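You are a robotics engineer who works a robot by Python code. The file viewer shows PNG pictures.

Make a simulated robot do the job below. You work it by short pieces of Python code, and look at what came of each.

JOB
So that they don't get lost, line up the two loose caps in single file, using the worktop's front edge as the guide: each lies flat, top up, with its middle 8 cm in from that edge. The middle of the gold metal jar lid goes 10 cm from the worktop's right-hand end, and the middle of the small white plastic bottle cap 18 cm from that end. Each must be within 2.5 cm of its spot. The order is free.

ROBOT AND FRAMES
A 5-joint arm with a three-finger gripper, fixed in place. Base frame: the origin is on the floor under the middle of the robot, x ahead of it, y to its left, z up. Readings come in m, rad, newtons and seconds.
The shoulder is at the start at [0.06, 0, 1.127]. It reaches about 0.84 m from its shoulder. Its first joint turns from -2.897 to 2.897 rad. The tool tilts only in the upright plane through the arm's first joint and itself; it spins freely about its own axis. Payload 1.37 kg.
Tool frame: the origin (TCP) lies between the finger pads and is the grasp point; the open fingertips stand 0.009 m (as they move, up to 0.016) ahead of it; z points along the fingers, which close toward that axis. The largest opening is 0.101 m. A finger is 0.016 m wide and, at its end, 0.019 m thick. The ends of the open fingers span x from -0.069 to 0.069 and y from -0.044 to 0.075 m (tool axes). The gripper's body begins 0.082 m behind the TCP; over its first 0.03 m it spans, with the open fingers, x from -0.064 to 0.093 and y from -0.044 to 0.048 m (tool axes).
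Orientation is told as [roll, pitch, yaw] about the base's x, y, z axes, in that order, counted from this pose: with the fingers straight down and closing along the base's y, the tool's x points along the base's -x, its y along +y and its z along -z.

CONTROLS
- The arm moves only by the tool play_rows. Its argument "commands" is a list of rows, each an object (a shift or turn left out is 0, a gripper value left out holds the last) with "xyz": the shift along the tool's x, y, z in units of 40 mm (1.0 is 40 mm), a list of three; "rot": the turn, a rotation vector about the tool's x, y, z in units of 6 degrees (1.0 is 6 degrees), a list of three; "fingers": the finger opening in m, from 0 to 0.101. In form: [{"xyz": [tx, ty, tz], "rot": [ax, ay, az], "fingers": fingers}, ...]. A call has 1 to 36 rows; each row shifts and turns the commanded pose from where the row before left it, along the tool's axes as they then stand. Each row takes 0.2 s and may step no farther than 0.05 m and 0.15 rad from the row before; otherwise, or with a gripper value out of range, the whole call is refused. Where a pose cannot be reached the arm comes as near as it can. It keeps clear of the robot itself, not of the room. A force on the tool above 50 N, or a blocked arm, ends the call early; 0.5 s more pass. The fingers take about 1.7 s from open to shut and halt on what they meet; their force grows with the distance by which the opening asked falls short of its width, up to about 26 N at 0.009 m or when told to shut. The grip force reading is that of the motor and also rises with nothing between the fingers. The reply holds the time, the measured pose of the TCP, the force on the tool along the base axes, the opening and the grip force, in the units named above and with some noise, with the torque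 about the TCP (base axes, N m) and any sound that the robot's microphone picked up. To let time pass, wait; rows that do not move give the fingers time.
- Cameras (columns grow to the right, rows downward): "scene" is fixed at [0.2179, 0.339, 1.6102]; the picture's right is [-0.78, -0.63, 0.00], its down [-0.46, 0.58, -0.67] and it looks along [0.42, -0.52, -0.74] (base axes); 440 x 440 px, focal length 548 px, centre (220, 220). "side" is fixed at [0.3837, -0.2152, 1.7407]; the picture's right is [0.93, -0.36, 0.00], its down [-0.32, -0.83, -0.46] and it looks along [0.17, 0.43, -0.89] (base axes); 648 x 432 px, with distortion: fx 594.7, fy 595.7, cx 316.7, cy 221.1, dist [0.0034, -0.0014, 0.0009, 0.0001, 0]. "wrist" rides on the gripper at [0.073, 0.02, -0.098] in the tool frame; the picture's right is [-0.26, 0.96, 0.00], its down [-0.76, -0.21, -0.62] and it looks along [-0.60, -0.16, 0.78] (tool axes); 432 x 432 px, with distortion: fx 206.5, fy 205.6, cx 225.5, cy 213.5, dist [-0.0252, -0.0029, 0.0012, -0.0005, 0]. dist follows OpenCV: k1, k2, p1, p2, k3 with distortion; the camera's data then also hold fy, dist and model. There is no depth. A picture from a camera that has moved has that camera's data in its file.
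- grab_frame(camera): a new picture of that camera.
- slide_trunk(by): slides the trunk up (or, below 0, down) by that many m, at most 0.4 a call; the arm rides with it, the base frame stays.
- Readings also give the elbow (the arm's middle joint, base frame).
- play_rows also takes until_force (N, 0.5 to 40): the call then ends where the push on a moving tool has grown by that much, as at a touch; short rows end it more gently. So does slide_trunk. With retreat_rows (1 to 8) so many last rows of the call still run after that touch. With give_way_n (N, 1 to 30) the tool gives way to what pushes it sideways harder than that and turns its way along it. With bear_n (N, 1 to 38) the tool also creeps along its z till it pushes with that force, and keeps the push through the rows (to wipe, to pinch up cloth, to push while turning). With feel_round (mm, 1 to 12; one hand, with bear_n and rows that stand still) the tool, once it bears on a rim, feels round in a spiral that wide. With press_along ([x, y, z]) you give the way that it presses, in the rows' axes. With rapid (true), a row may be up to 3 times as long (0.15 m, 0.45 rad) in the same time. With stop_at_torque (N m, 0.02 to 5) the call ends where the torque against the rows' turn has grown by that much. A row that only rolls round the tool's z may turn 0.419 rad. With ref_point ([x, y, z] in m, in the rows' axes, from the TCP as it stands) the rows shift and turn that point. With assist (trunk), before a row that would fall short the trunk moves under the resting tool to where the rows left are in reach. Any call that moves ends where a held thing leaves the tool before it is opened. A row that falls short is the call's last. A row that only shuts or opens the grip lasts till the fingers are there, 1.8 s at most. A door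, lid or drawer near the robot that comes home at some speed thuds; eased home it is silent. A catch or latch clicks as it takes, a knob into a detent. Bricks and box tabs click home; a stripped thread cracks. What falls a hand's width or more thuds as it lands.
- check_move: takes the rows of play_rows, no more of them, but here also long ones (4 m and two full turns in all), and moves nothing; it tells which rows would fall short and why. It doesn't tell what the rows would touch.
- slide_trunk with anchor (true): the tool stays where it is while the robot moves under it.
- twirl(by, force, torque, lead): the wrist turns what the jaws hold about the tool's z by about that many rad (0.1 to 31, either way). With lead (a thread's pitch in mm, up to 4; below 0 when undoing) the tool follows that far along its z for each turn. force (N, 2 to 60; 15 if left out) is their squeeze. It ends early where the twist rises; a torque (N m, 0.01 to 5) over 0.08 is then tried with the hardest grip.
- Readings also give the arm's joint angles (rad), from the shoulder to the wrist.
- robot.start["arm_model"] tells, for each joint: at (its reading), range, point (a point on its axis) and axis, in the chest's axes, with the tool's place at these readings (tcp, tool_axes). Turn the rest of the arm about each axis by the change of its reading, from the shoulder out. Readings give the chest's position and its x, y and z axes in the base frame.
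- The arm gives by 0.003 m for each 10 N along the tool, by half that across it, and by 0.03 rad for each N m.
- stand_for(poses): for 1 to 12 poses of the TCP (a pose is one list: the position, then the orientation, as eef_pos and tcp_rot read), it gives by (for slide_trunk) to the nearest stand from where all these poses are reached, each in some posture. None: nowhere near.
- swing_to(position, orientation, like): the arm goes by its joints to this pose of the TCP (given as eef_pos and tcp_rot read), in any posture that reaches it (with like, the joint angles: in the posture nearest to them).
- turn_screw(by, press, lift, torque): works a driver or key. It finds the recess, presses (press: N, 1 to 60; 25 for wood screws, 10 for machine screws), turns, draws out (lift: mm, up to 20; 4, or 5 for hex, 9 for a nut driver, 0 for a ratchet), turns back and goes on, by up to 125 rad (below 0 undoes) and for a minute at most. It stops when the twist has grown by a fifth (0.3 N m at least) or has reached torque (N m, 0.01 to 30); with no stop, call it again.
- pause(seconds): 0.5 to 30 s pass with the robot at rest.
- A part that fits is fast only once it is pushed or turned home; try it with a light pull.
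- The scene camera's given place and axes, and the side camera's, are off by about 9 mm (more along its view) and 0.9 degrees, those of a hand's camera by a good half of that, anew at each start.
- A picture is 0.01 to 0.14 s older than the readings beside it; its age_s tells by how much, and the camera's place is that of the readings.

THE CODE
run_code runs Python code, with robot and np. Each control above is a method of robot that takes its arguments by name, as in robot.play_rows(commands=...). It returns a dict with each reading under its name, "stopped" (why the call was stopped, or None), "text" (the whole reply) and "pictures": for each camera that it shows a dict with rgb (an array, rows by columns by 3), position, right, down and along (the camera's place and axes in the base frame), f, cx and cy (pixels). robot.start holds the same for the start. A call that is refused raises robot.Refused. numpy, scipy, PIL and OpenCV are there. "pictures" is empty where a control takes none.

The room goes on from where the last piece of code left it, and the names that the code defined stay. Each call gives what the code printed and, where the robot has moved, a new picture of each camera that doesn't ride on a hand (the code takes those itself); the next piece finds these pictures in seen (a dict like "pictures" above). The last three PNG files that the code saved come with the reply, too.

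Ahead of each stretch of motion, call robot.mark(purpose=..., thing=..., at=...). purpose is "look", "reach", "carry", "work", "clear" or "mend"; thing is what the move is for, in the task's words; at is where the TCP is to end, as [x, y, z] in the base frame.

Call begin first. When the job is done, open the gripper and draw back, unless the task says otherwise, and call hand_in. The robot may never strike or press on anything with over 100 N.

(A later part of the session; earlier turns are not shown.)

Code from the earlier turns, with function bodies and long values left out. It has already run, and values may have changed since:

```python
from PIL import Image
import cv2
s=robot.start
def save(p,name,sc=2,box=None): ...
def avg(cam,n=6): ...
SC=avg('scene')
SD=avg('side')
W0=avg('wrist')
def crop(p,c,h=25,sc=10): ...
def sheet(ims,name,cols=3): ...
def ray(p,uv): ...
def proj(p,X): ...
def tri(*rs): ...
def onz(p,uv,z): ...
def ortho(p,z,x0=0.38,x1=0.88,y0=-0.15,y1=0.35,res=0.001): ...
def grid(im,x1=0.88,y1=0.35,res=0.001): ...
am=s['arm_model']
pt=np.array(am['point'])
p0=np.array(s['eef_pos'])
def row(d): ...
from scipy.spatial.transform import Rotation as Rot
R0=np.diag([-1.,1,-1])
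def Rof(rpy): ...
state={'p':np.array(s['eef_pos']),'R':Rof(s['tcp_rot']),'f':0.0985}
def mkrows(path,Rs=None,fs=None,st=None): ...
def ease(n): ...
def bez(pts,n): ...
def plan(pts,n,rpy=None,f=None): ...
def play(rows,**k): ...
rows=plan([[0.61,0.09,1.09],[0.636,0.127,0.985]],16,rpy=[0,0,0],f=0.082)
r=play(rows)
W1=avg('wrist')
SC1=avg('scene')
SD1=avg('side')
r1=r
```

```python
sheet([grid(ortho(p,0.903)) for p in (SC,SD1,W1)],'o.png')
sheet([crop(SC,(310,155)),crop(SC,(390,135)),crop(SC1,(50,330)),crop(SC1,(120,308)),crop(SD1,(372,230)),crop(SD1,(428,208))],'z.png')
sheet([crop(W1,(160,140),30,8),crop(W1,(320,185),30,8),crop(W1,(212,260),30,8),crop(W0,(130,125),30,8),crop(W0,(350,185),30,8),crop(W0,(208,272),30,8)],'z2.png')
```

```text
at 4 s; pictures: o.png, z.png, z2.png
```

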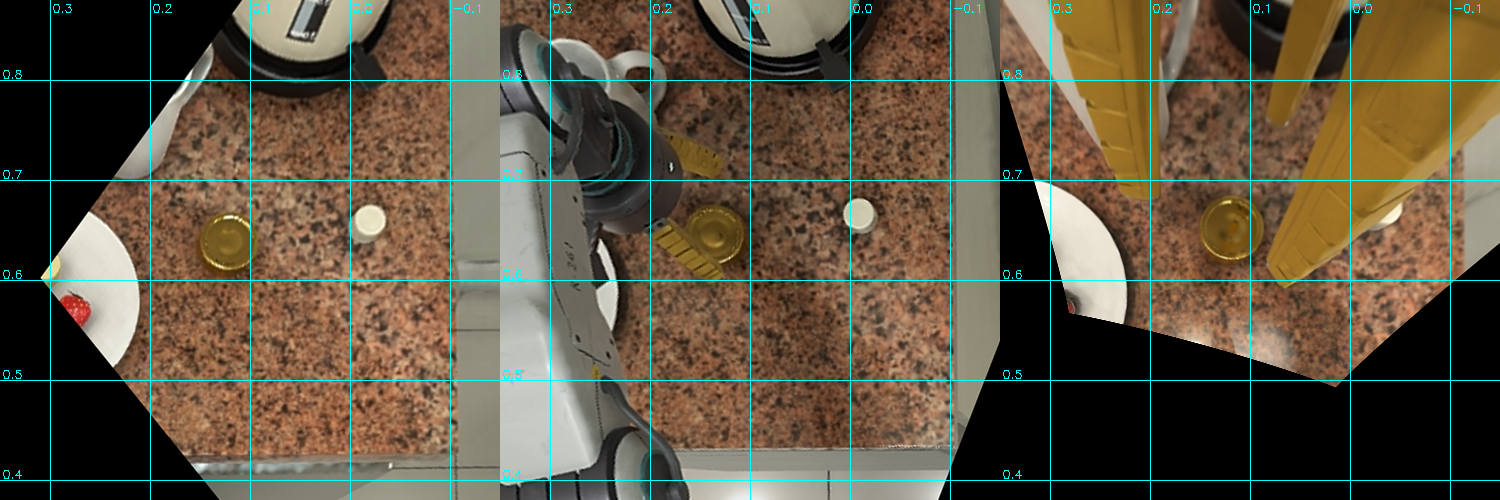

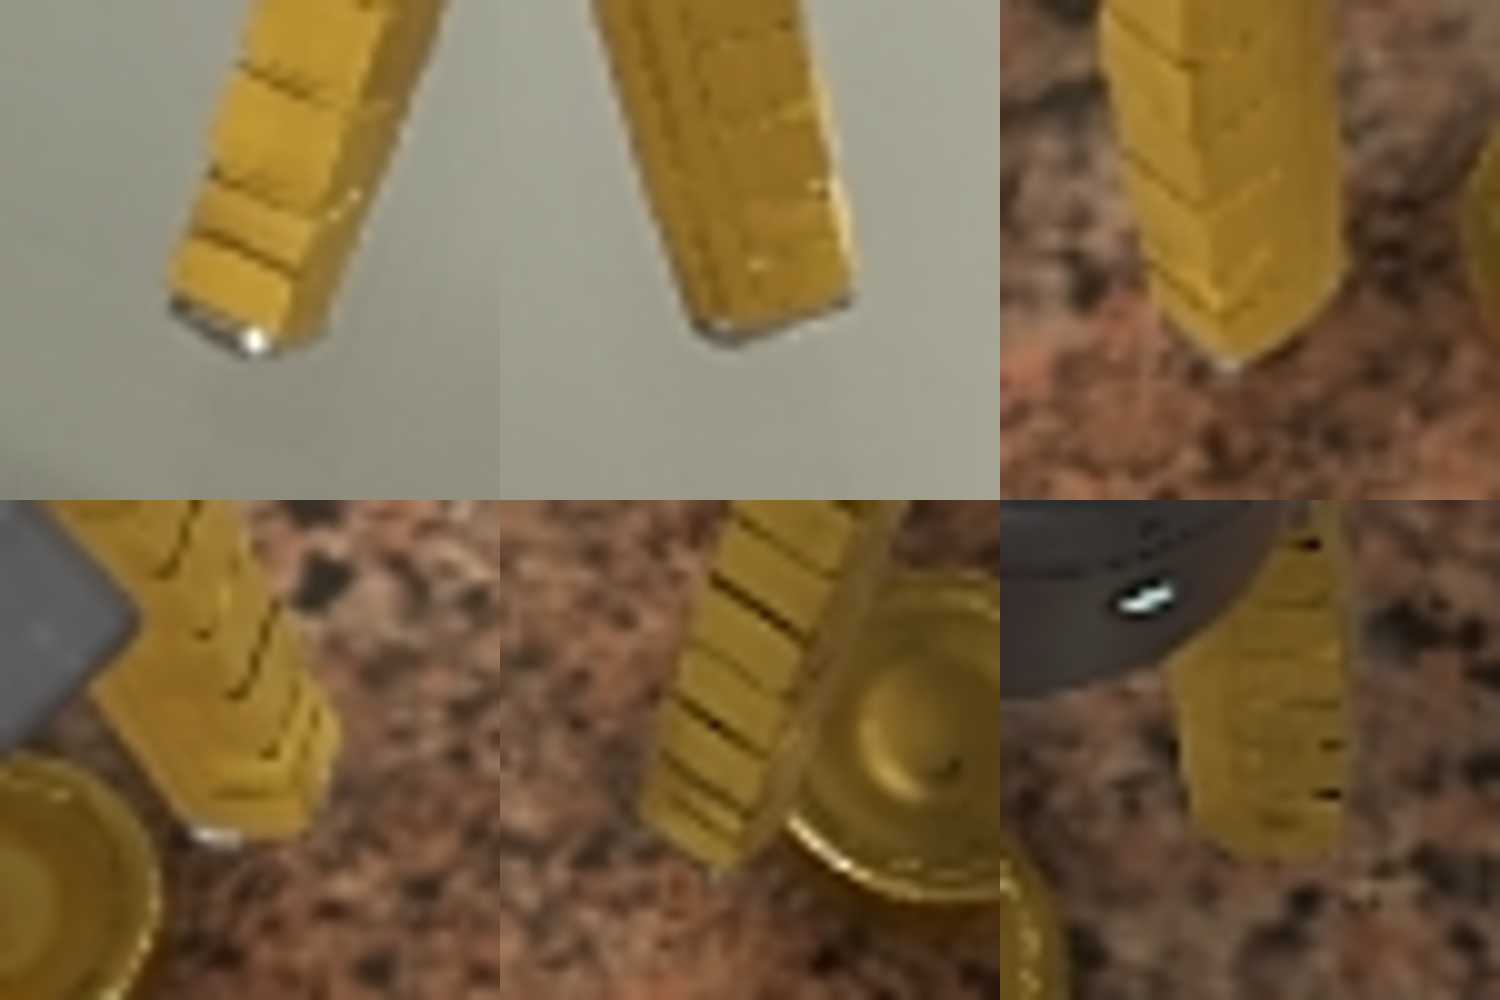

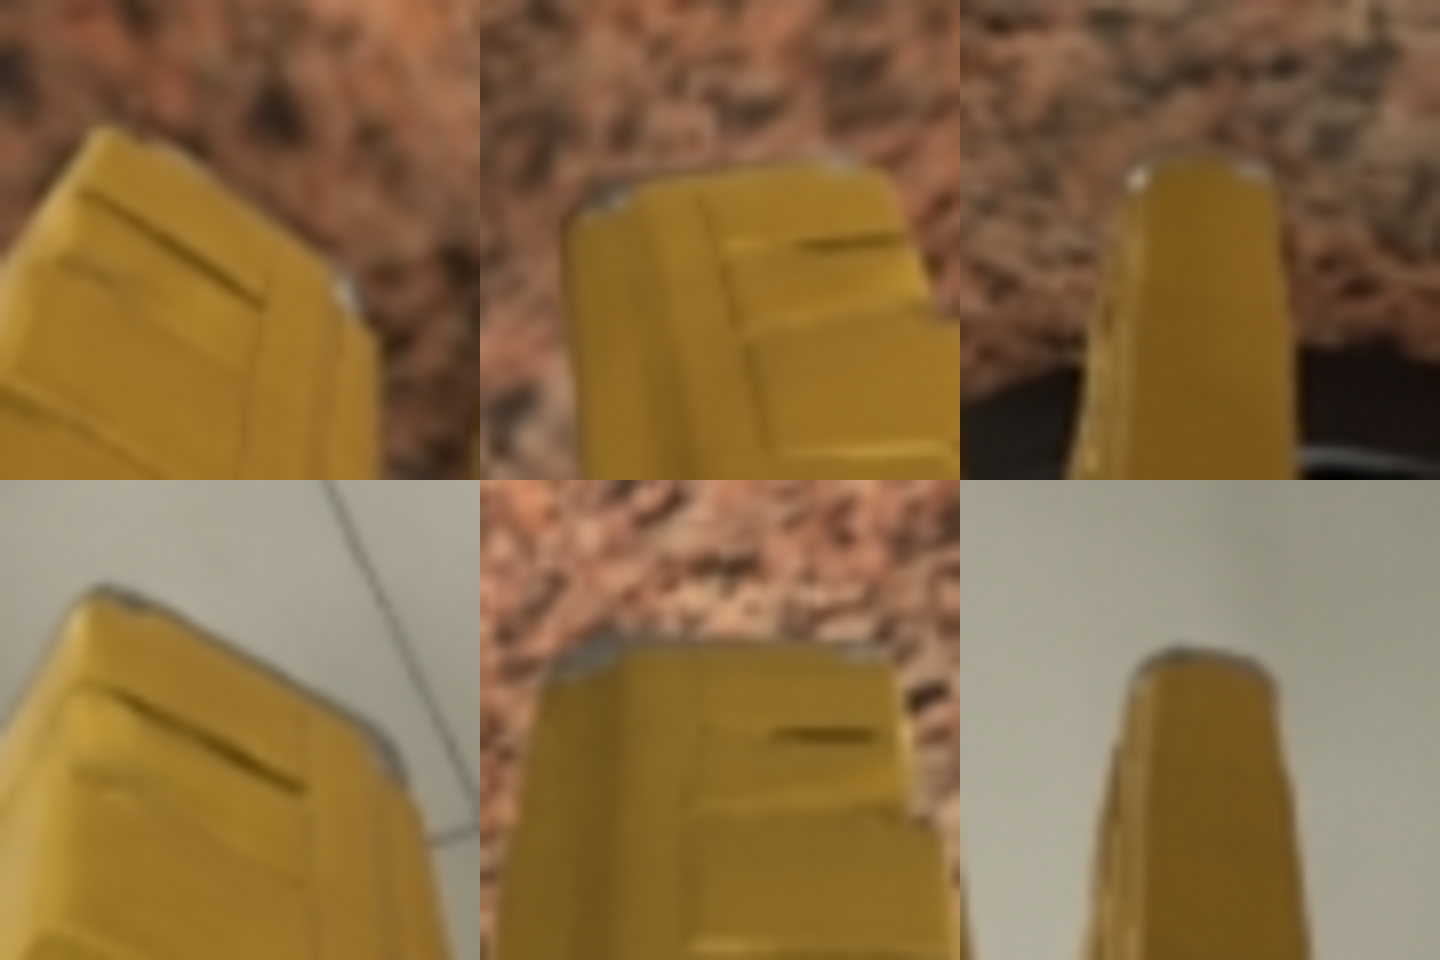

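```python
from scipy.optimize import least_squares
def hp(im):
    g=im.astype(np.float32)
    return cv2.GaussianBlur(g,(0,0),1.3)-cv2.GaussianBlur(g,(0,0),7)
def matches(pa,pb,z=0.906,h=14,sr=24,thr=0.72,step=14,ca=None,cb=None):
    ca=ca or pa;cb=cb or pb
    A=hp(ortho(ca,z));B=hp(ortho(cb,z));out=[]
    for r in range(h+sr,500-h-sr,step):
        for c in range(h+sr,500-h-sr,step):
            x=0.88-r*.001;y=0.35-c*.001
            if x<0.452 or y<-0.085 or x>0.775: continue
            if any(np.hypot(x-a,y-b)<rr for a,b,rr in excl): continue
            m=cv2.matchTemplate(B[r-h-sr:r+h+sr+1,c-h-sr:c+h+sr+1],A[r-h:r+h+1,c-h:c+h+1],cv2.TM_CCOEFF_NORMED)
            i,j=np.unravel_index(m.argmax(),m.shape)
            if m[i,j]<thr or i in(0,2*sr) or j in (0,2*sr): continue
            di=0.5*(m[i-1,j]-m[i+1,j])/(m[i-1,j]-2*m[i,j]+m[i+1,j]);dj=0.5*(m[i,j-1]-m[i,j+1])/(m[i,j-1]-2*m[i,j]+m[i,j+1])
            out.append(np.r_[proj(ca,[x,y,z])[0],proj(cb,[x-(i+di-sr)*.001,y-(j+dj-sr)*.001,z])[0]])
    return np.array(out)
excl=[(0.643,0.133,0.052),(0.663,-0.01,0.038),(0.585,0.33,0.13),(0.76,0.24,0.07)]
views={'SD':(SD,'side'),'SC':(SC,'scene'),'W0':(W0,'wrist'),'W1':(W1,'wrist')}
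M={k:matches(SD,views[k][0]) for k in ('SC','W0','W1')}
print({k:len(v) for k,v in M.items()})
def corr(p,d):
    q=dict(p);R=np.array([p['right'],p['down'],p['along']]).T
    q['position']=np.array(p['position'])+R@d[:3]
    R2=R@Rot.from_rotvec(d[3:6]).as_matrix()
    q['right'],q['down'],q['along']=R2.T
    return q
def onzs(p,uv,z):
    K=np.array([[p['f'],0,p['cx']],[0,p.get('fy',p['f']),p['cy']],[0,0,1.]])
    x=cv2.undistortPoints(np.ascontiguousarray(np.array(uv,float).reshape(-1,1,2)),K,np.array(p.get('dist',np.zeros(5)),float)).reshape(-1,2)
    v=x[:,:1]*np.array(p['right'])+x[:,1:]*np.array(p['down'])+np.array(p['along'])
    o=np.array(p['position']);return o+v*((z-o[2])/v[:,2:])
tips={'W1':(r1,[(175.3,149.7),(304.5,180),(212,249.4)]),'W0':(s,[(149,130.7),(332.4,178.2),(209.5,264.5)])}
idx={'side':0,'scene':6,'wrist':12}
zprior=None
def cams(x):
    o={};j=23
    for k,(p,c) in views.items():
        q=corr(p,x[idx[c]:idx[c]+6])
        if c=='wrist': q=corr(q,x[j:j+6]);j+=6
        o[k]=q
    return o
def resid(x):
    C=cams(x);z=x[18];out=[]
    for k,m in M.items():
        out.append(((onzs(C['SD'],m[:,:2],z)-onzs(C[k],m[:,2:],z))[:,:2]/0.0006).ravel())
    for i,(k,(rr,uv)) in enumerate(tips.items()):
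        rad,zz=x[19+2*i:21+2*i]
        P=np.array([[rad*np.cos(a),rad*np.sin(a),zz] for a in np.radians([-30,90,-150])])@Rof(rr['tcp_rot']).T+np.array(rr['eef_pos'])
        out.append(((proj(C[k],P)-np.array(uv))/1.5).ravel())
    out.append((x[19:23]-[0.042,0.012,0.052,0.008])/[0.003,0.002,0.003,0.0015])
    out.append(x[:18]/np.r_[.005,.005,.009,[.009]*3,.005,.005,.009,[.009]*3,.003,.003,.004,[.005]*3])
    out.append(x[23:]/np.tile([.0005]*3+[.0015]*3,(len(x)-23)//6))
    if zprior: out.append([(z-zprior[0])/zprior[1]])
    return np.concatenate(out)
def solve():
    nw=sum(c=='wrist' for p,c in views.values())
    x0=np.r_[np.zeros(18),0.906,0.042,0.012,0.052,0.008,np.zeros(6*nw)]
    so=least_squares(resid,x0,loss='soft_l1',f_scale=2,x_scale=0.003)
    sd=np.sqrt(np.diag(np.linalg.inv(so.jac.T@so.jac)))
    print(so.x[:23],'\nsd',sd[:23],'rms',np.sqrt(np.mean(so.fun**2)))
    return so.x
X=solve();C=cams(X);Z=X[18]
print('lid',tri(ray(C['SC'],(91.7,325.3)),ray(C['SD'],(390.7,228.6)),ray(C['W1'],(223,170))))
print('cap',tri(ray(C['SC'],(147.5,259.6)),ray(C['SD'],(444.2,305.3))))
print('corner',onz(C['SC'],(295.7,299.5),Z),onz(C['W0'],(287.6,80),Z))
sheet([crop(W1,(223,168),45,10)],'z.png',1)
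```

```text
{'SC': 389, 'W0': 216, 'W1': 167}
[ 0.0082 -0.0009  0.0013 -0.0094 -0.0001  0.0045 -0.0008 -0.0008  0.0023
  0.0125 -0.002   0.0122 -0.0017 -0.0011  0.0028 -0.0078 -0.0075 -0.0058
  0.9069  0.0453  0.0123  0.0592  0.0074] 
sd [0.0022 0.0016 0.0026 0.0014 0.0015 0.0018 0.0018 0.0014 0.003  0.001
 0.0018 0.0014 0.0006 0.0009 0.0032 0.0014 0.0016 0.0018 0.0027 0.0013
 0.0015 0.0016 0.0013] rms 0.27389008531531767
lid (array([0.6433, 0.118 , 0.9185]), [np.float64(0.0003296457124462404), np.float64(0.0007182937305339658), np.float64(0.0009168309602135736)])
cap (array([ 0.6641, -0.0224,  0.9192]), [np.float64(3.4392458407032086e-05), np.float64(3.439245840713501e-05)])
corner [ 0.4368 -0.1123  0.9069] [ 0.4371 -0.1142  0.9069]
at 4 s; pictures: z.png
```

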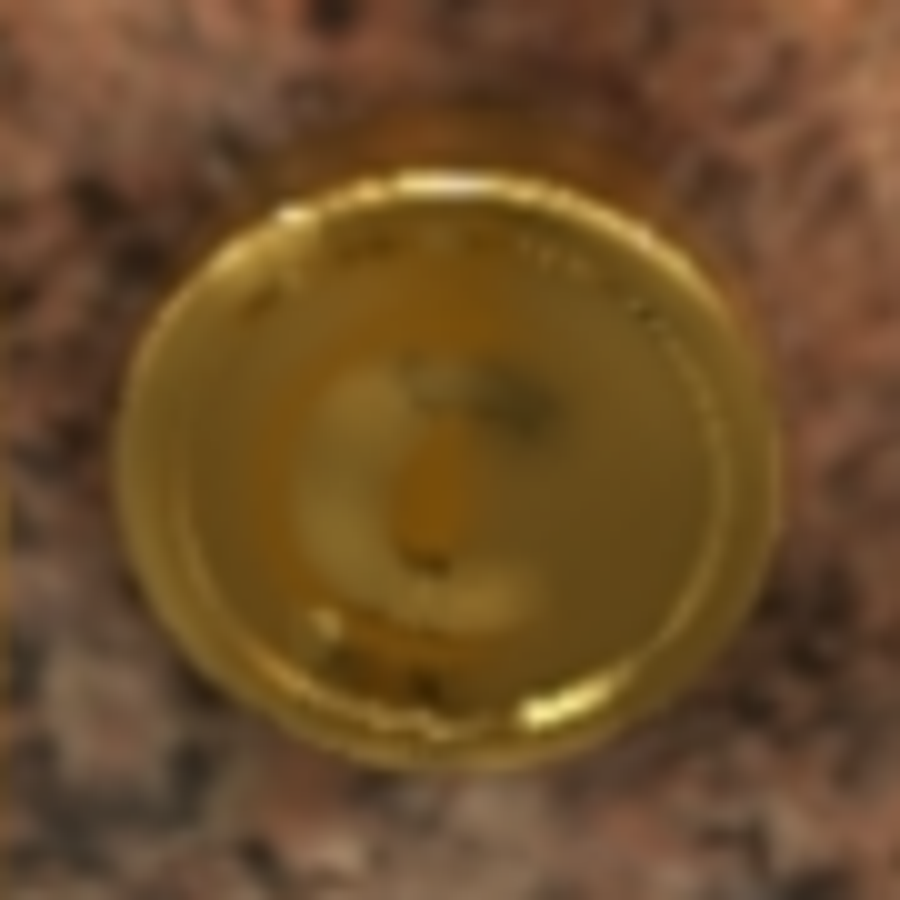

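```python
P,e=tri(ray(C['SC'],(125.5,316.5)),ray(C['SD'],(361,237)),ray(C['W1'],(142.5,126)))
print(P,e,Rof(r1['tcp_rot']).T@(P-np.array(r1['eef_pos'])))
P,e=tri(ray(C['SC'],(116.5,316.5)),ray(C['W1'],(173.1,146.3)))
print(P,e,Rof(r1['tcp_rot']).T@(P-np.array(r1['eef_pos'])))
P,e=tri(ray(C['SC'],(47.8,341.5)),ray(C['W1'],(340,176)))
print(P,e,Rof(r1['tcp_rot']).T@(P-np.array(r1['eef_pos'])))
def circ(P):
    A=np.c_[2*P[:,:2],np.ones(len(P))];c=np.linalg.lstsq(A,(P[:,:2]**2).sum(1),rcond=None)[0]
    return c[:2],2*np.sqrt(c[2]+c[:2]@c[:2])
pts=np.array([(115,460),(450,168),(783,470),(450,772),(165,300),(690,262),(215,690),(680,690)])/10+[178,123]
print(circ(onzs(C['W1'],pts,Z+0.010)))
```

```text
[0.5812 0.0976 0.9778] [np.float64(0.0010945835214982939), np.float64(0.00022687226390165555), np.float64(0.0009279503907026284)] [ 0.0553 -0.0282  0.0075]
[0.5977 0.1023 0.9663] [np.float64(0.00022118031862042642), np.float64(0.00022118031862041287)] [ 0.0388 -0.0235  0.0191]
[0.6337 0.1893 0.9785] [np.float64(6.670497861855451e-05), np.float64(6.670497861852381e-05)] [0.0027 0.0634 0.0068]
(array([0.6458, 0.1169]), np.float64(0.05874814592171037))
at 4 s; pictures: none, as the robot has not moved
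```

```python
robot.mark(purpose='reach',thing='gold metal jar lid',at=[0.645,0.117,0.923])
rows=plan([[0.645,0.117,0.965],[0.645,0.117,0.931]],6,rpy=[0,0,0])
print(robot.check_move(commands=rows)['text'])
r=play(rows);r2=r
W2=avg('wrist');SC2=avg('scene');SD2=avg('side')
save(W2,'wrist.png',2.5)
sheet([crop(SC2,(92,322),50,7),crop(SD2,(391,225),50,7)],'z.png',2)
```

```text
every row is in reach
time_s: 5.9
eef_pos: [0.6461, 0.1183, 0.9293]
tcp_rot: [-0.001, 0.003, 0.002]
wrist_force: [-0.5, 1.2, -0.1]
wrist_torque: [0.05, 0.01, -0.01]
opening: 0.0803
finger_force: 2.1
joint angles: [-0.197, 1.271, 0.0, 0.539, 0.0, 1.333, 0.197]
elbow: [0.3873, 0.066, 1.1935]
joints allow a turn about the tool's z of: [2.793, -3.142]
trunk travel left (down, up): [-0.526, 0.064]
chest position: [0.0011, -0.0002, 1.1262]
chest axes: [[1.0, 0.0, -0.0006], [0.0, 1.0, -0.0011], [0.0006, 0.0011, 1.0]]
at 6 s; pictures: scene, side, wrist.png, z.png
```

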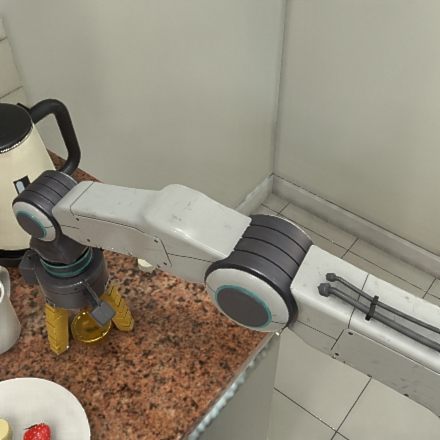

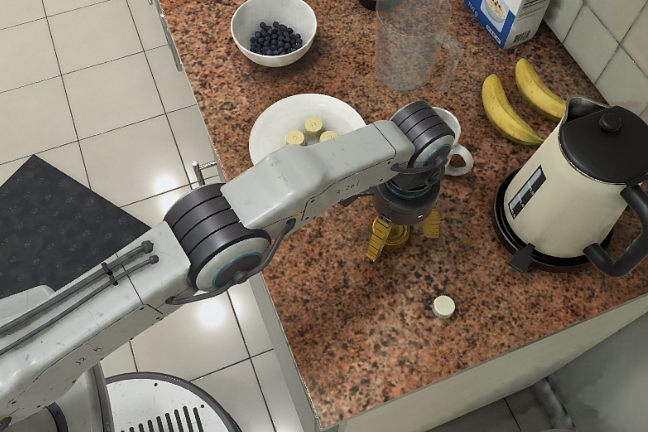

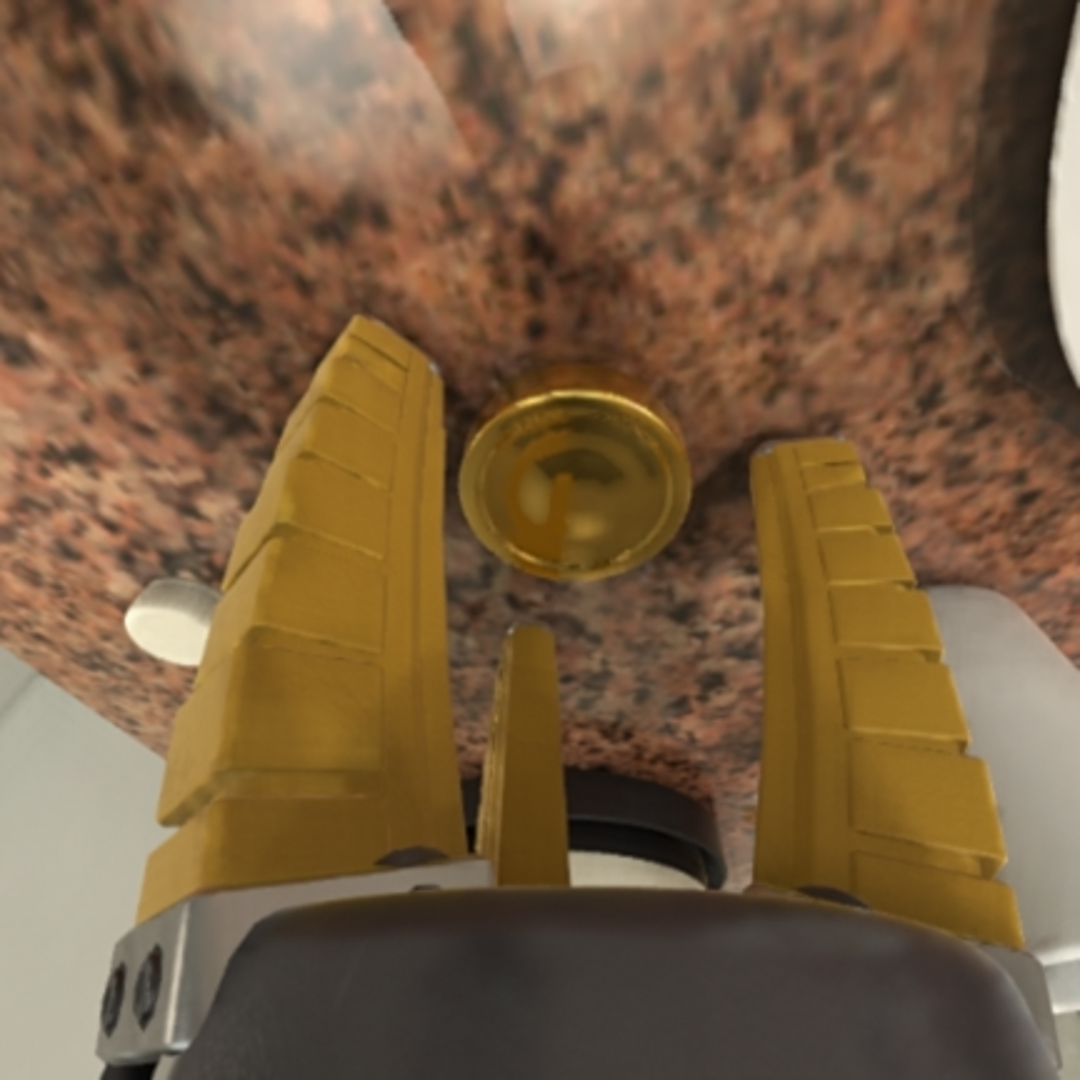

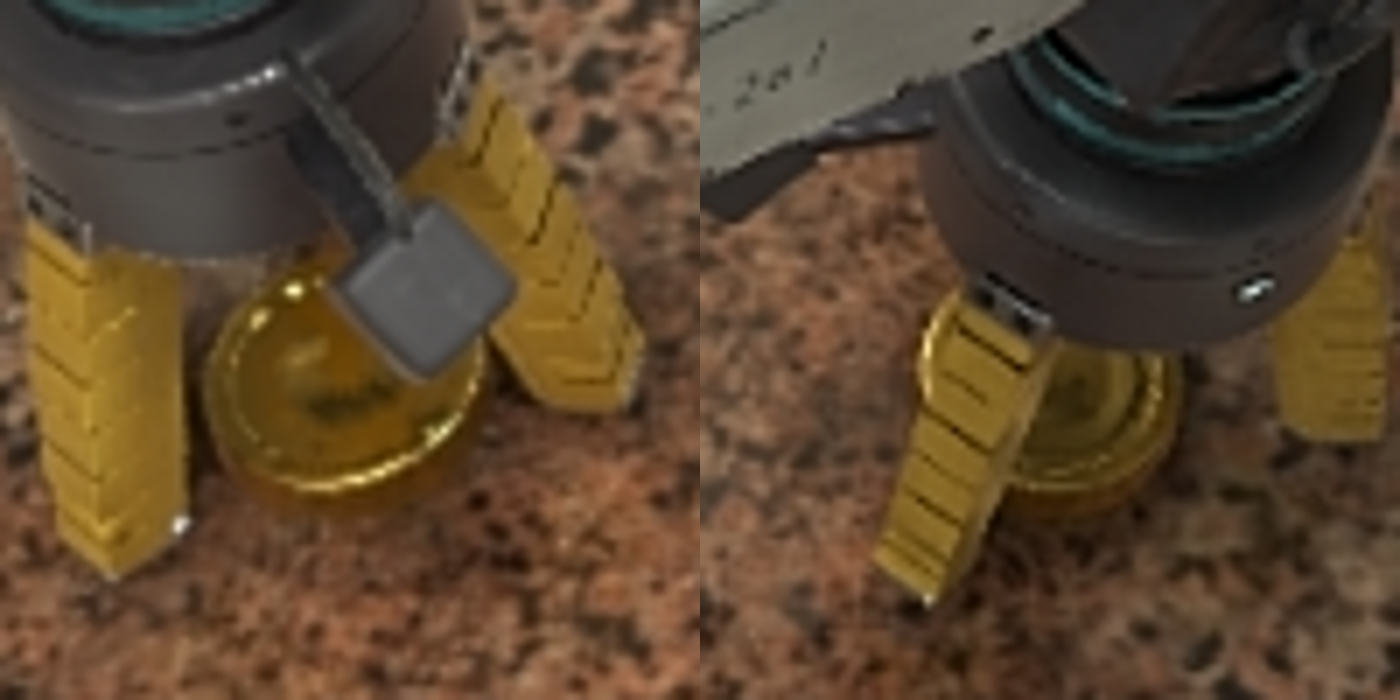

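```python
views['W2']=(W2,'wrist')
M['W2']=matches(SD,W2,z=Z,ca=C['SD'],cb=corr(W2,X[12:18]),sr=6)
M['W1']=matches(SD,W1,z=Z,ca=C['SD'],cb=C['W1'],sr=6)
M['W0']=matches(SD,W0,z=Z,ca=C['SD'],cb=C['W0'],sr=6)
print({k:len(v) for k,v in M.items()})
X=solve();C=cams(X);Z=X[18]
pts2=np.array([(459,485),(575,389),(692,487),(575,581),(490,425),(658,418),(495,553),(660,551)])/2.5
for h in (0.008,0.010,0.012,0.014):
    print(h,circ(onzs(C['W1'],pts,Z+h)),circ(onzs(C['W2'],pts2,Z+h)),onz(C['SC'],(91.7,325.3),Z+h),onz(C['SD'],(390.7,228.6),Z+h))
print(W2['position'],r2['eef_pos'])
P,e=tri(ray(C['SC'],(42+620/7,272+410/7)),ray(C['SD'],(341+175/7,175+560/7)),ray(C['W2'],(142.5,126)))
print(P,e,Rof(r2['tcp_rot']).T@(P-np.array(r2['eef_pos'])))
P,e=tri(ray(C['SC'],(42+181/7,272+524/7)),ray(C['W2'],(307,180)))
print(P,e,Rof(r2['tcp_rot']).T@(P-np.array(r2['eef_pos'])))
```

```text
{'SC': 389, 'W0': 209, 'W1': 153, 'W2': 78}
[ 0.0083 -0.0012  0.0013 -0.0098 -0.0002  0.005  -0.0012 -0.0004  0.0022
  0.0128 -0.0015  0.0125 -0.0016 -0.0009  0.0027 -0.0076 -0.0077 -0.0053
  0.9067  0.0453  0.0123  0.0592  0.0074] 
sd [0.0022 0.0016 0.0026 0.0013 0.0014 0.0017 0.0017 0.0013 0.003  0.0009
 0.0017 0.0013 0.0006 0.0009 0.0031 0.0012 0.0015 0.0016 0.0027 0.0013
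 0.0015 0.0016 0.0013] rms 0.3001535175948348
0.008 (array([0.6469, 0.1167]), np.float64(0.05948497189296789)) (array([0.6481, 0.117 ]), np.float64(0.059848413928614216)) [0.6458 0.1166 0.9147] [0.6453 0.1197 0.9147]
0.01 (array([0.6459, 0.117 ]), np.float64(0.058766293893967286)) (array([0.6468, 0.1173]), np.float64(0.05876890252534028)) [0.6446 0.1173 0.9167] [0.6447 0.1189 0.9167]
0.012 (array([0.6449, 0.1173]), np.float64(0.05804761589497552)) (array([0.6454, 0.1176]), np.float64(0.057689391122037935)) [0.6434 0.1179 0.9187] [0.644  0.1181 0.9187]
0.014 (array([0.6439, 0.1177]), np.float64(0.057328937895977435)) (array([0.6441, 0.118 ]), np.float64(0.0566098797187585)) [0.6422 0.1185 0.9207] [0.6434 0.1173 0.9207]
[0.5727 0.1373 1.0276] [0.6461, 0.1183, 0.9293]
[0.5897 0.0898 0.9236] [np.float64(0.0009946454770655457), np.float64(0.000124820889613575), np.float64(0.0009151168333702607)] [ 0.0564 -0.0284  0.0059]
[0.6419 0.1639 0.9212] [np.float64(7.689778085375014e-05), np.float64(7.689778085390993e-05)] [0.0041 0.0456 0.008 ]
at 6 s; pictures: none, as the robot has not moved
```

```python
rows=plan([[0.6461,0.1178,0.9233]],3,f=0.070)
r=play(rows,until_force=4)
if not r['stopped']:
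    r=play([{'fingers':0.051},{},{}])
W3=avg('wrist',3);SC3=avg('scene',3);SD3=avg('side',3)
save(W3,'wrist.png',2.5)
sheet([crop(SC3,(92,322),50,7),crop(SD3,(391,225),50,7)],'z.png',2)
```

```text
time_s: 6.8
eef_pos: [0.6461, 0.1171, 0.9245]
tcp_rot: [-0.001, 0.001, 0.0]
wrist_force: [1.0, -0.6, 2.0]
wrist_torque: [0.06, -0.02, -0.07]
opening: 0.0692
finger_force: 2.5
joint angles: [-0.195, 1.281, 0.0, 0.532, 0.0, 1.328, 0.197]
elbow: [0.3833, 0.0659, 1.1892]
joints allow a turn about the tool's z of: [2.793, -3.142]
trunk travel left (down, up): [-0.526, 0.064]
chest position: [0.001, -0.0003, 1.1262]
chest axes: [[1.0, 0.0, -0.0005], [0.0, 1.0, -0.001], [0.0005, 0.001, 1.0]]
time_s: 8.1
eef_pos: [0.6456, 0.1177, 0.9265]
tcp_rot: [-0.001, 0.003, 0.0]
wrist_force: [0.1, 2.2, 4.5]
mean force: [0.32, 1.42, 3.33]
wrist_torque: [-0.06, 0.09, 0.0]
opening: 0.058
finger_force: 23.5
joint angles: [-0.195, 1.281, 0.0, 0.531, 0.0, 1.332, 0.197]
elbow: [0.3833, 0.0659, 1.1892]
joints allow a turn about the tool's z of: [2.793, -3.142]
trunk travel left (down, up): [-0.526, 0.064]
chest position: [0.0008, -0.0001, 1.1262]
chest axes: [[1.0, 0.0, -0.0003], [0.0, 1.0, -0.0011], [0.0003, 0.0011, 1.0]]
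at 8 s; pictures: scene, side, wrist.png, z.png
```

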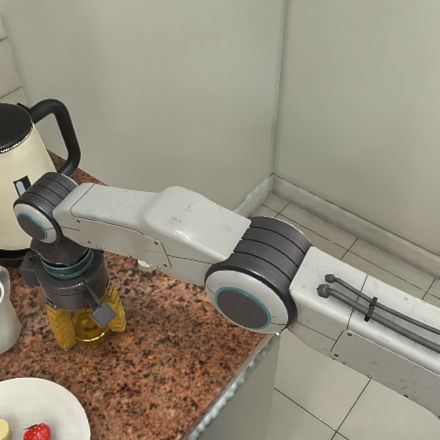

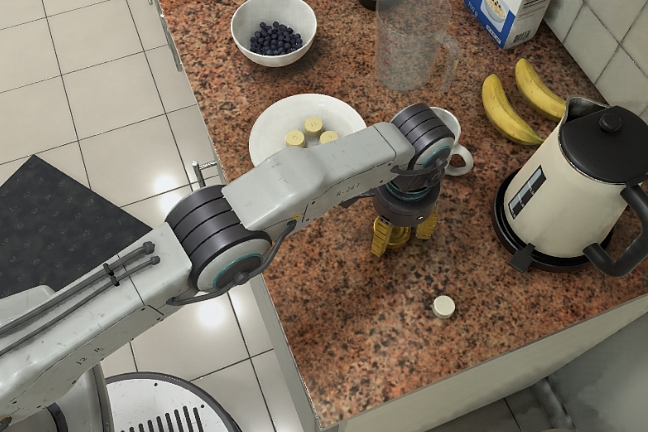

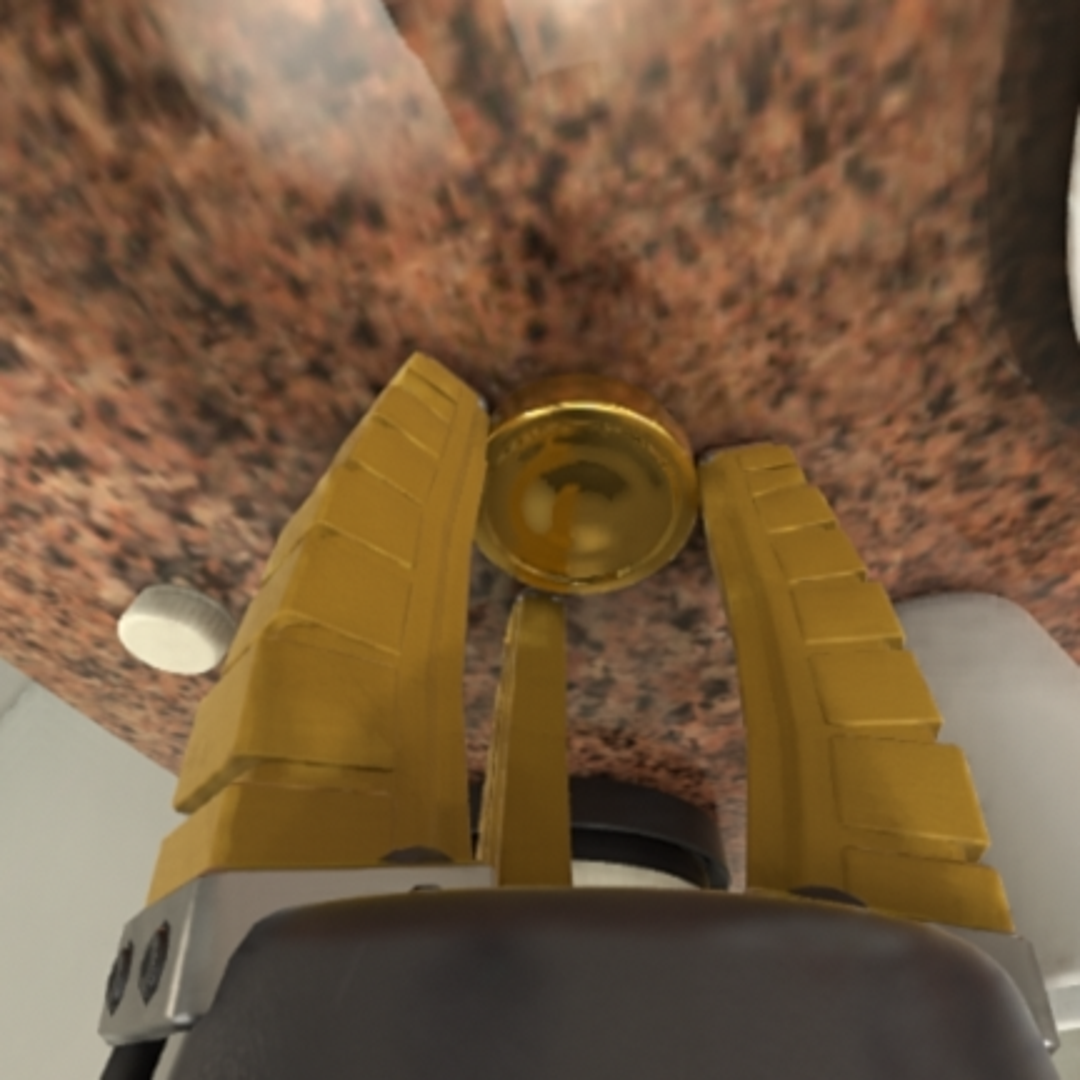

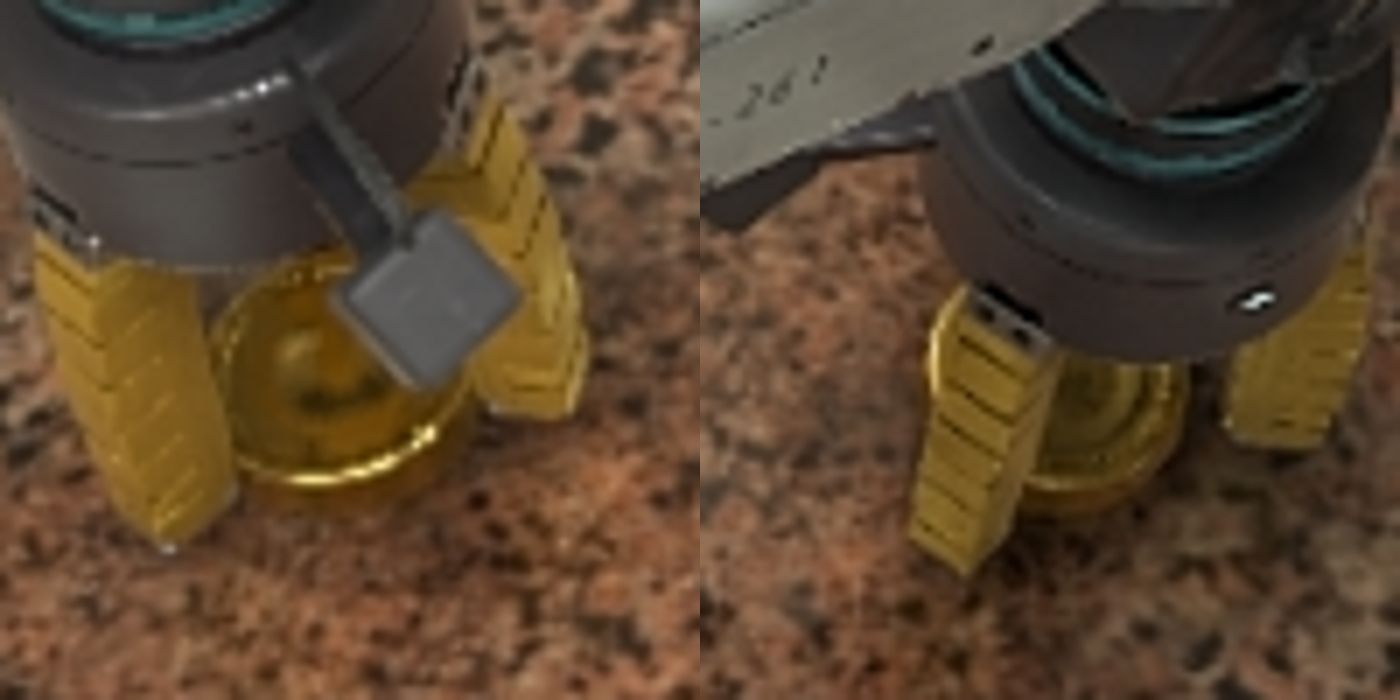

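```python
zprior=(0.909,0.001)
X=solve();C=cams(X);Z=X[18]
SD1c=corr(SD1,X[0:6])
def o2(p,z): return ortho(p,z,x0=0.40,x1=0.70,y0=-0.15,y1=0.15,res=0.0005)
def lines(im,xs,ys):
    im=im.copy()
    for x in xs:
        r=int(round((0.70-x)/.0005))
        for c in range(0,600,30): cv2.line(im,(c,r),(c+12,r),(0,255,255),1)
    for y in ys:
        c=int(round((0.15-y)/.0005))
        for r in range(0,600,30): cv2.line(im,(c,r),(c,r+12),(0,255,255),1)
    return Image.fromarray(im)
print('corner',onz(C['SC'],(295.7,299.5),Z),onz(C['W0'],(287.6,80),Z))
sheet([lines(o2(p,Z),[0.436],[-0.113]) for p in (C['SC'],SD1c,C['W0'])],'o.png')
```

```text
[ 0.0072 -0.0019 -0.0004 -0.0097 -0.0002  0.0051 -0.0005 -0.001   0.0002
  0.0127 -0.0014  0.0125 -0.0017 -0.0006  0.0004 -0.0075 -0.0078 -0.0053
  0.9087  0.046   0.0122  0.0602  0.0072] 
sd [0.0016 0.0013 0.0014 0.0013 0.0014 0.0017 0.0015 0.0011 0.0017 0.0009
 0.0017 0.0013 0.0006 0.0008 0.0013 0.0012 0.0015 0.0016 0.0009 0.001
 0.0015 0.0011 0.0013] rms 0.3012736082726149
corner [ 0.4355 -0.1119  0.9087] [ 0.4358 -0.1138  0.9087]
at 8 s; pictures: o.png
```

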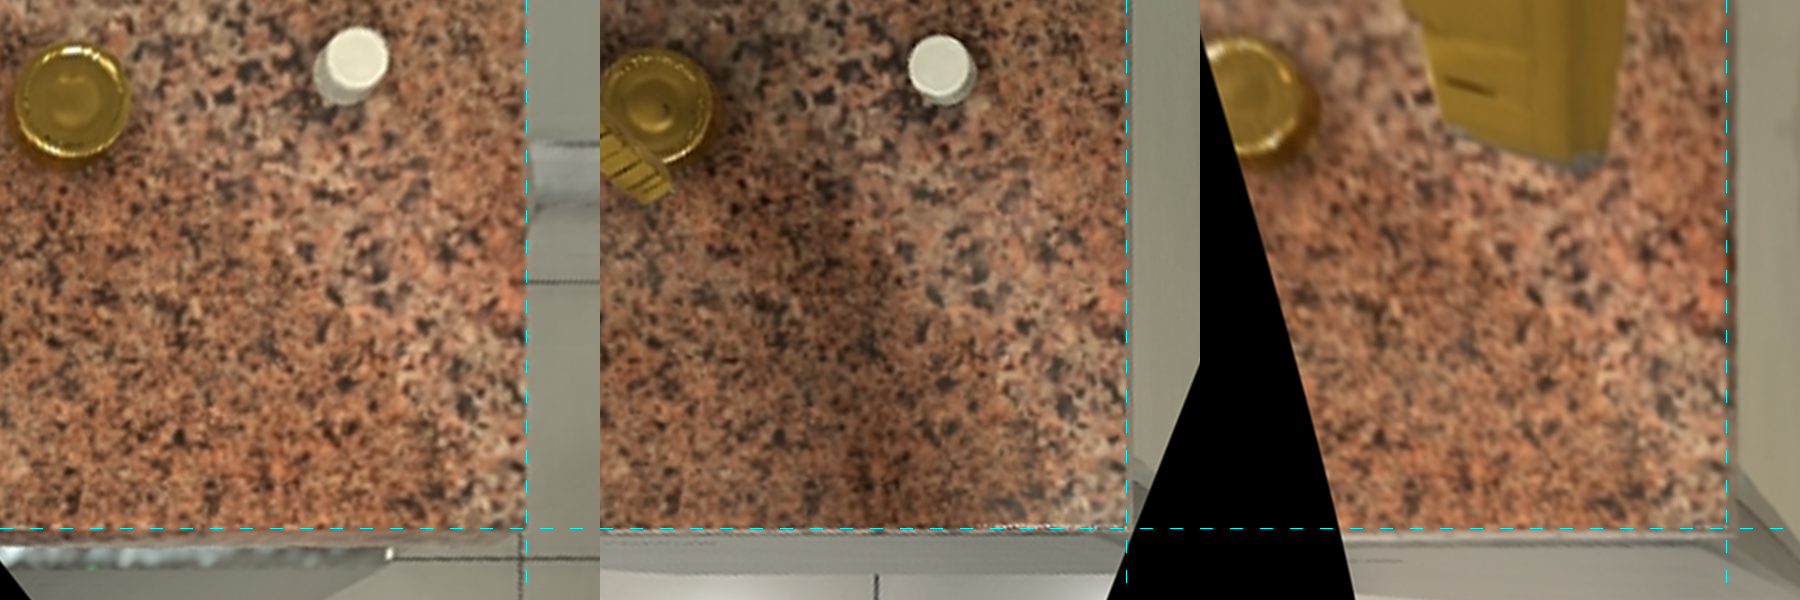

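```python
robot.mark(purpose='carry',thing='gold metal jar lid',at=[0.515,-0.013,0.9255])
state['p']=np.array([0.6459,0.1175,0.9252])
rows=plan([[0.646,0.1175,0.995],[0.515,-0.013,0.995],[0.515,-0.013,0.932]],12,rpy=[0,0,0])
print(robot.check_move(commands=rows)['text'])
r=play(rows)
W4=avg('wrist',3);SC4=avg('scene',3);SD4=avg('side',3)
save(W4,'wrist.png',2.5)
```

```text
every row is in reach
time_s: 11.0
eef_pos: [0.5149, -0.0146, 0.9322]
tcp_rot: [0.001, 0.001, 0.0]
wrist_force: [0.4, -0.1, 0.0]
wrist_torque: [-0.03, 0.04, 0.01]
opening: 0.0575
finger_force: 22.4
joint angles: [0.033, 0.761, 0.0, 1.684, 0.0, 0.696, -0.031]
elbow: [0.3172, -0.0122, 1.3504]
joints allow a turn about the tool's z of: [2.967, -2.967]
trunk travel left (down, up): [-0.526, 0.064]
chest position: [0.0006, -0.0007, 1.1262]
chest axes: [[1.0, 0.0, -0.0002], [0.0, 1.0, -0.0006], [0.0002, 0.0006, 1.0]]
at 11 s; pictures: scene, side, wrist.png
```

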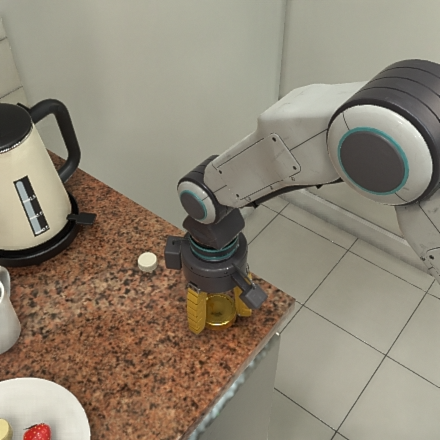

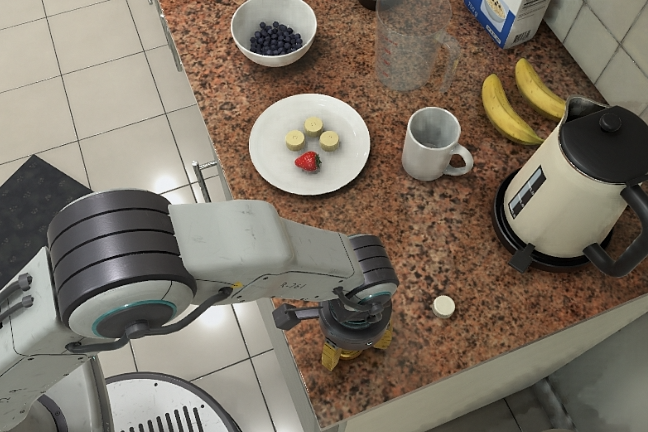

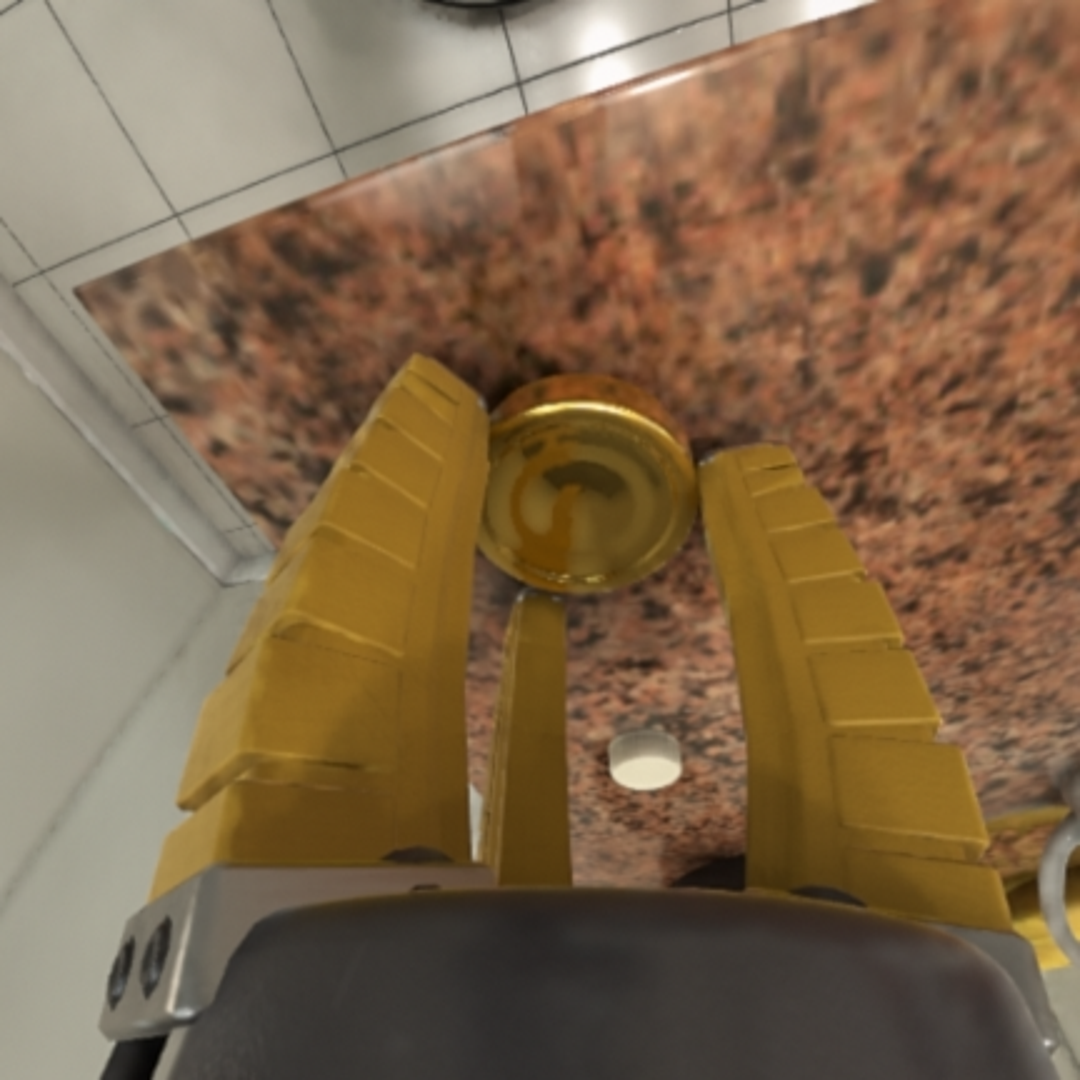

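```python
W4c=corr(W4,X[12:18]);W3c=corr(W3,X[12:18])
print('corner',onz(W4c,(73/2.5,289/2.5),Z),onz(W4c,(878/2.5,0),Z),onz(W4c,(277/2.5,550/2.5),Z))
print('cap',tri(ray(C['SC'],(147.5,259.6)),ray(C['SD'],(444.2,305.3))),tri(ray(W4c,(646/2.5,772/2.5)),ray(W3c,(170/2.5,644/2.5))))
state['p']=np.array([0.515,-0.0138,0.932])
rows=mkrows([np.array([0.515,-0.0132,z]) for z in (0.9295,0.9275,0.926,0.925,0.9245)])
r=play(rows,until_force=3)
```

```text
corner [ 0.436  -0.1112  0.9087] [0.4356 0.0582 0.9087] [ 0.5161 -0.112   0.9087]
cap (array([ 0.663 , -0.0221,  0.9209]), [np.float64(2.910549047499094e-05), np.float64(2.9105490474897293e-05)]) (array([ 0.6655, -0.0227,  0.9188]), [np.float64(0.0003400284756408743), np.float64(0.00034002847564071196)])
time_s: 12.5
eef_pos: [0.5141, -0.0132, 0.9277]
tcp_rot: [0.001, 0.001, 0.002]
wrist_force: [0.3, -0.6, 0.5]
wrist_torque: [-0.03, 0.01, 0.0]
opening: 0.0581
finger_force: 22.8
joint angles: [0.03, 0.775, 0.0, 1.684, 0.0, 0.682, -0.03]
elbow: [0.3191, -0.0077, 1.3426]
joints allow a turn about the tool's z of: [2.967, -2.967]
trunk travel left (down, up): [-0.526, 0.064]
chest position: [0.0006, -0.0007, 1.1262]
chest axes: [[1.0, 0.0, -0.0002], [0.0, 1.0, -0.0006], [0.0002, 0.0006, 1.0]]
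stopped in row 5: the force on the tool changed by as much as was asked; the commanded pose now lies on the row's line, as far along as the tool got
at 12 s; pictures: scene, side
```

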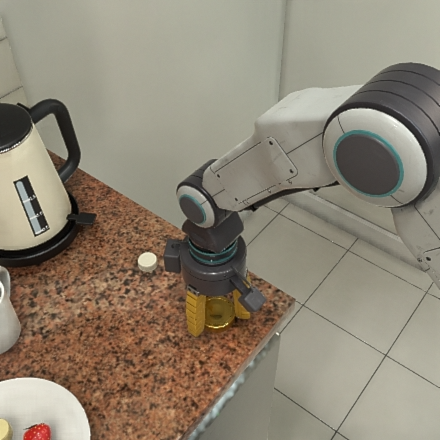

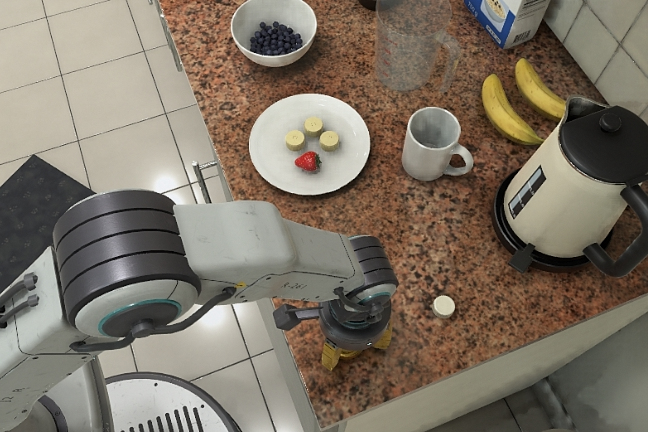

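```python
print('lever',tri(ray(C['SC'],(88,219)),ray(C['SD'],(521,261))))
print('handle low',tri(ray(C['SC'],(73,160)),ray(C['SD'],(615,268))))
print('handle top',tri(ray(C['SC'],(55,106)),ray(C['SD'],(647,215))))
def lean(P,t,yaw=0):
    az=np.arctan2(P[1],P[0]-0.06)
    return (Rot.from_euler('z',az)*Rot.from_euler('y',-t)*Rot.from_euler('z',yaw-az)).as_euler('xyz')
CAP=np.array([0.664,-0.0224,0.927])
rpy=lean(CAP,0.044);print(rpy)
rowsA=plan([[0.514,-0.013,0.985],[0.53,-0.015,0.995],[0.64,-0.021,0.985],[0.661,-0.0224,0.955]],11,rpy=rpy)
for i,q in enumerate(rowsA): q['fingers']=0.072 if i<4 else 0.052
print(robot.check_move(commands=rowsA)['text'])
print(bez([state['p'],[0.514,-0.013,0.985],[0.53,-0.015,0.995],[0.64,-0.021,0.985],[0.661,-0.0224,0.955]],11))
```

```text
lever (array([ 0.7862, -0.01  ,  0.9476]), [np.float64(0.001642646364585239), np.float64(0.001642646364585269)])
handle low (array([ 0.8862, -0.0745,  0.9796]), [np.float64(0.0006977279812208022), np.float64(0.0006977279812208892)])
handle top (array([ 0.8713, -0.0571,  1.1121]), [np.float64(0.0035304624211099415), np.float64(0.0035304624211100807)])
[-0.0016 -0.044   0.    ]
every row is in reach
[[ 0.5141 -0.0132  0.9322]
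 [ 0.5148 -0.0132  0.9443]
 [ 0.5194 -0.0136  0.9619]
 [ 0.5351 -0.0147  0.9774]
 [ 0.5594 -0.0163  0.9832]
 [ 0.5853 -0.0179  0.9828]
 [ 0.6101 -0.0194  0.979 ]
 [ 0.6317 -0.0206  0.973 ]
 [ 0.6483 -0.0216  0.9656]
 [ 0.6581 -0.0222  0.9584]
 [ 0.661  -0.0224  0.955 ]]
at 12 s; pictures: scene, side
```

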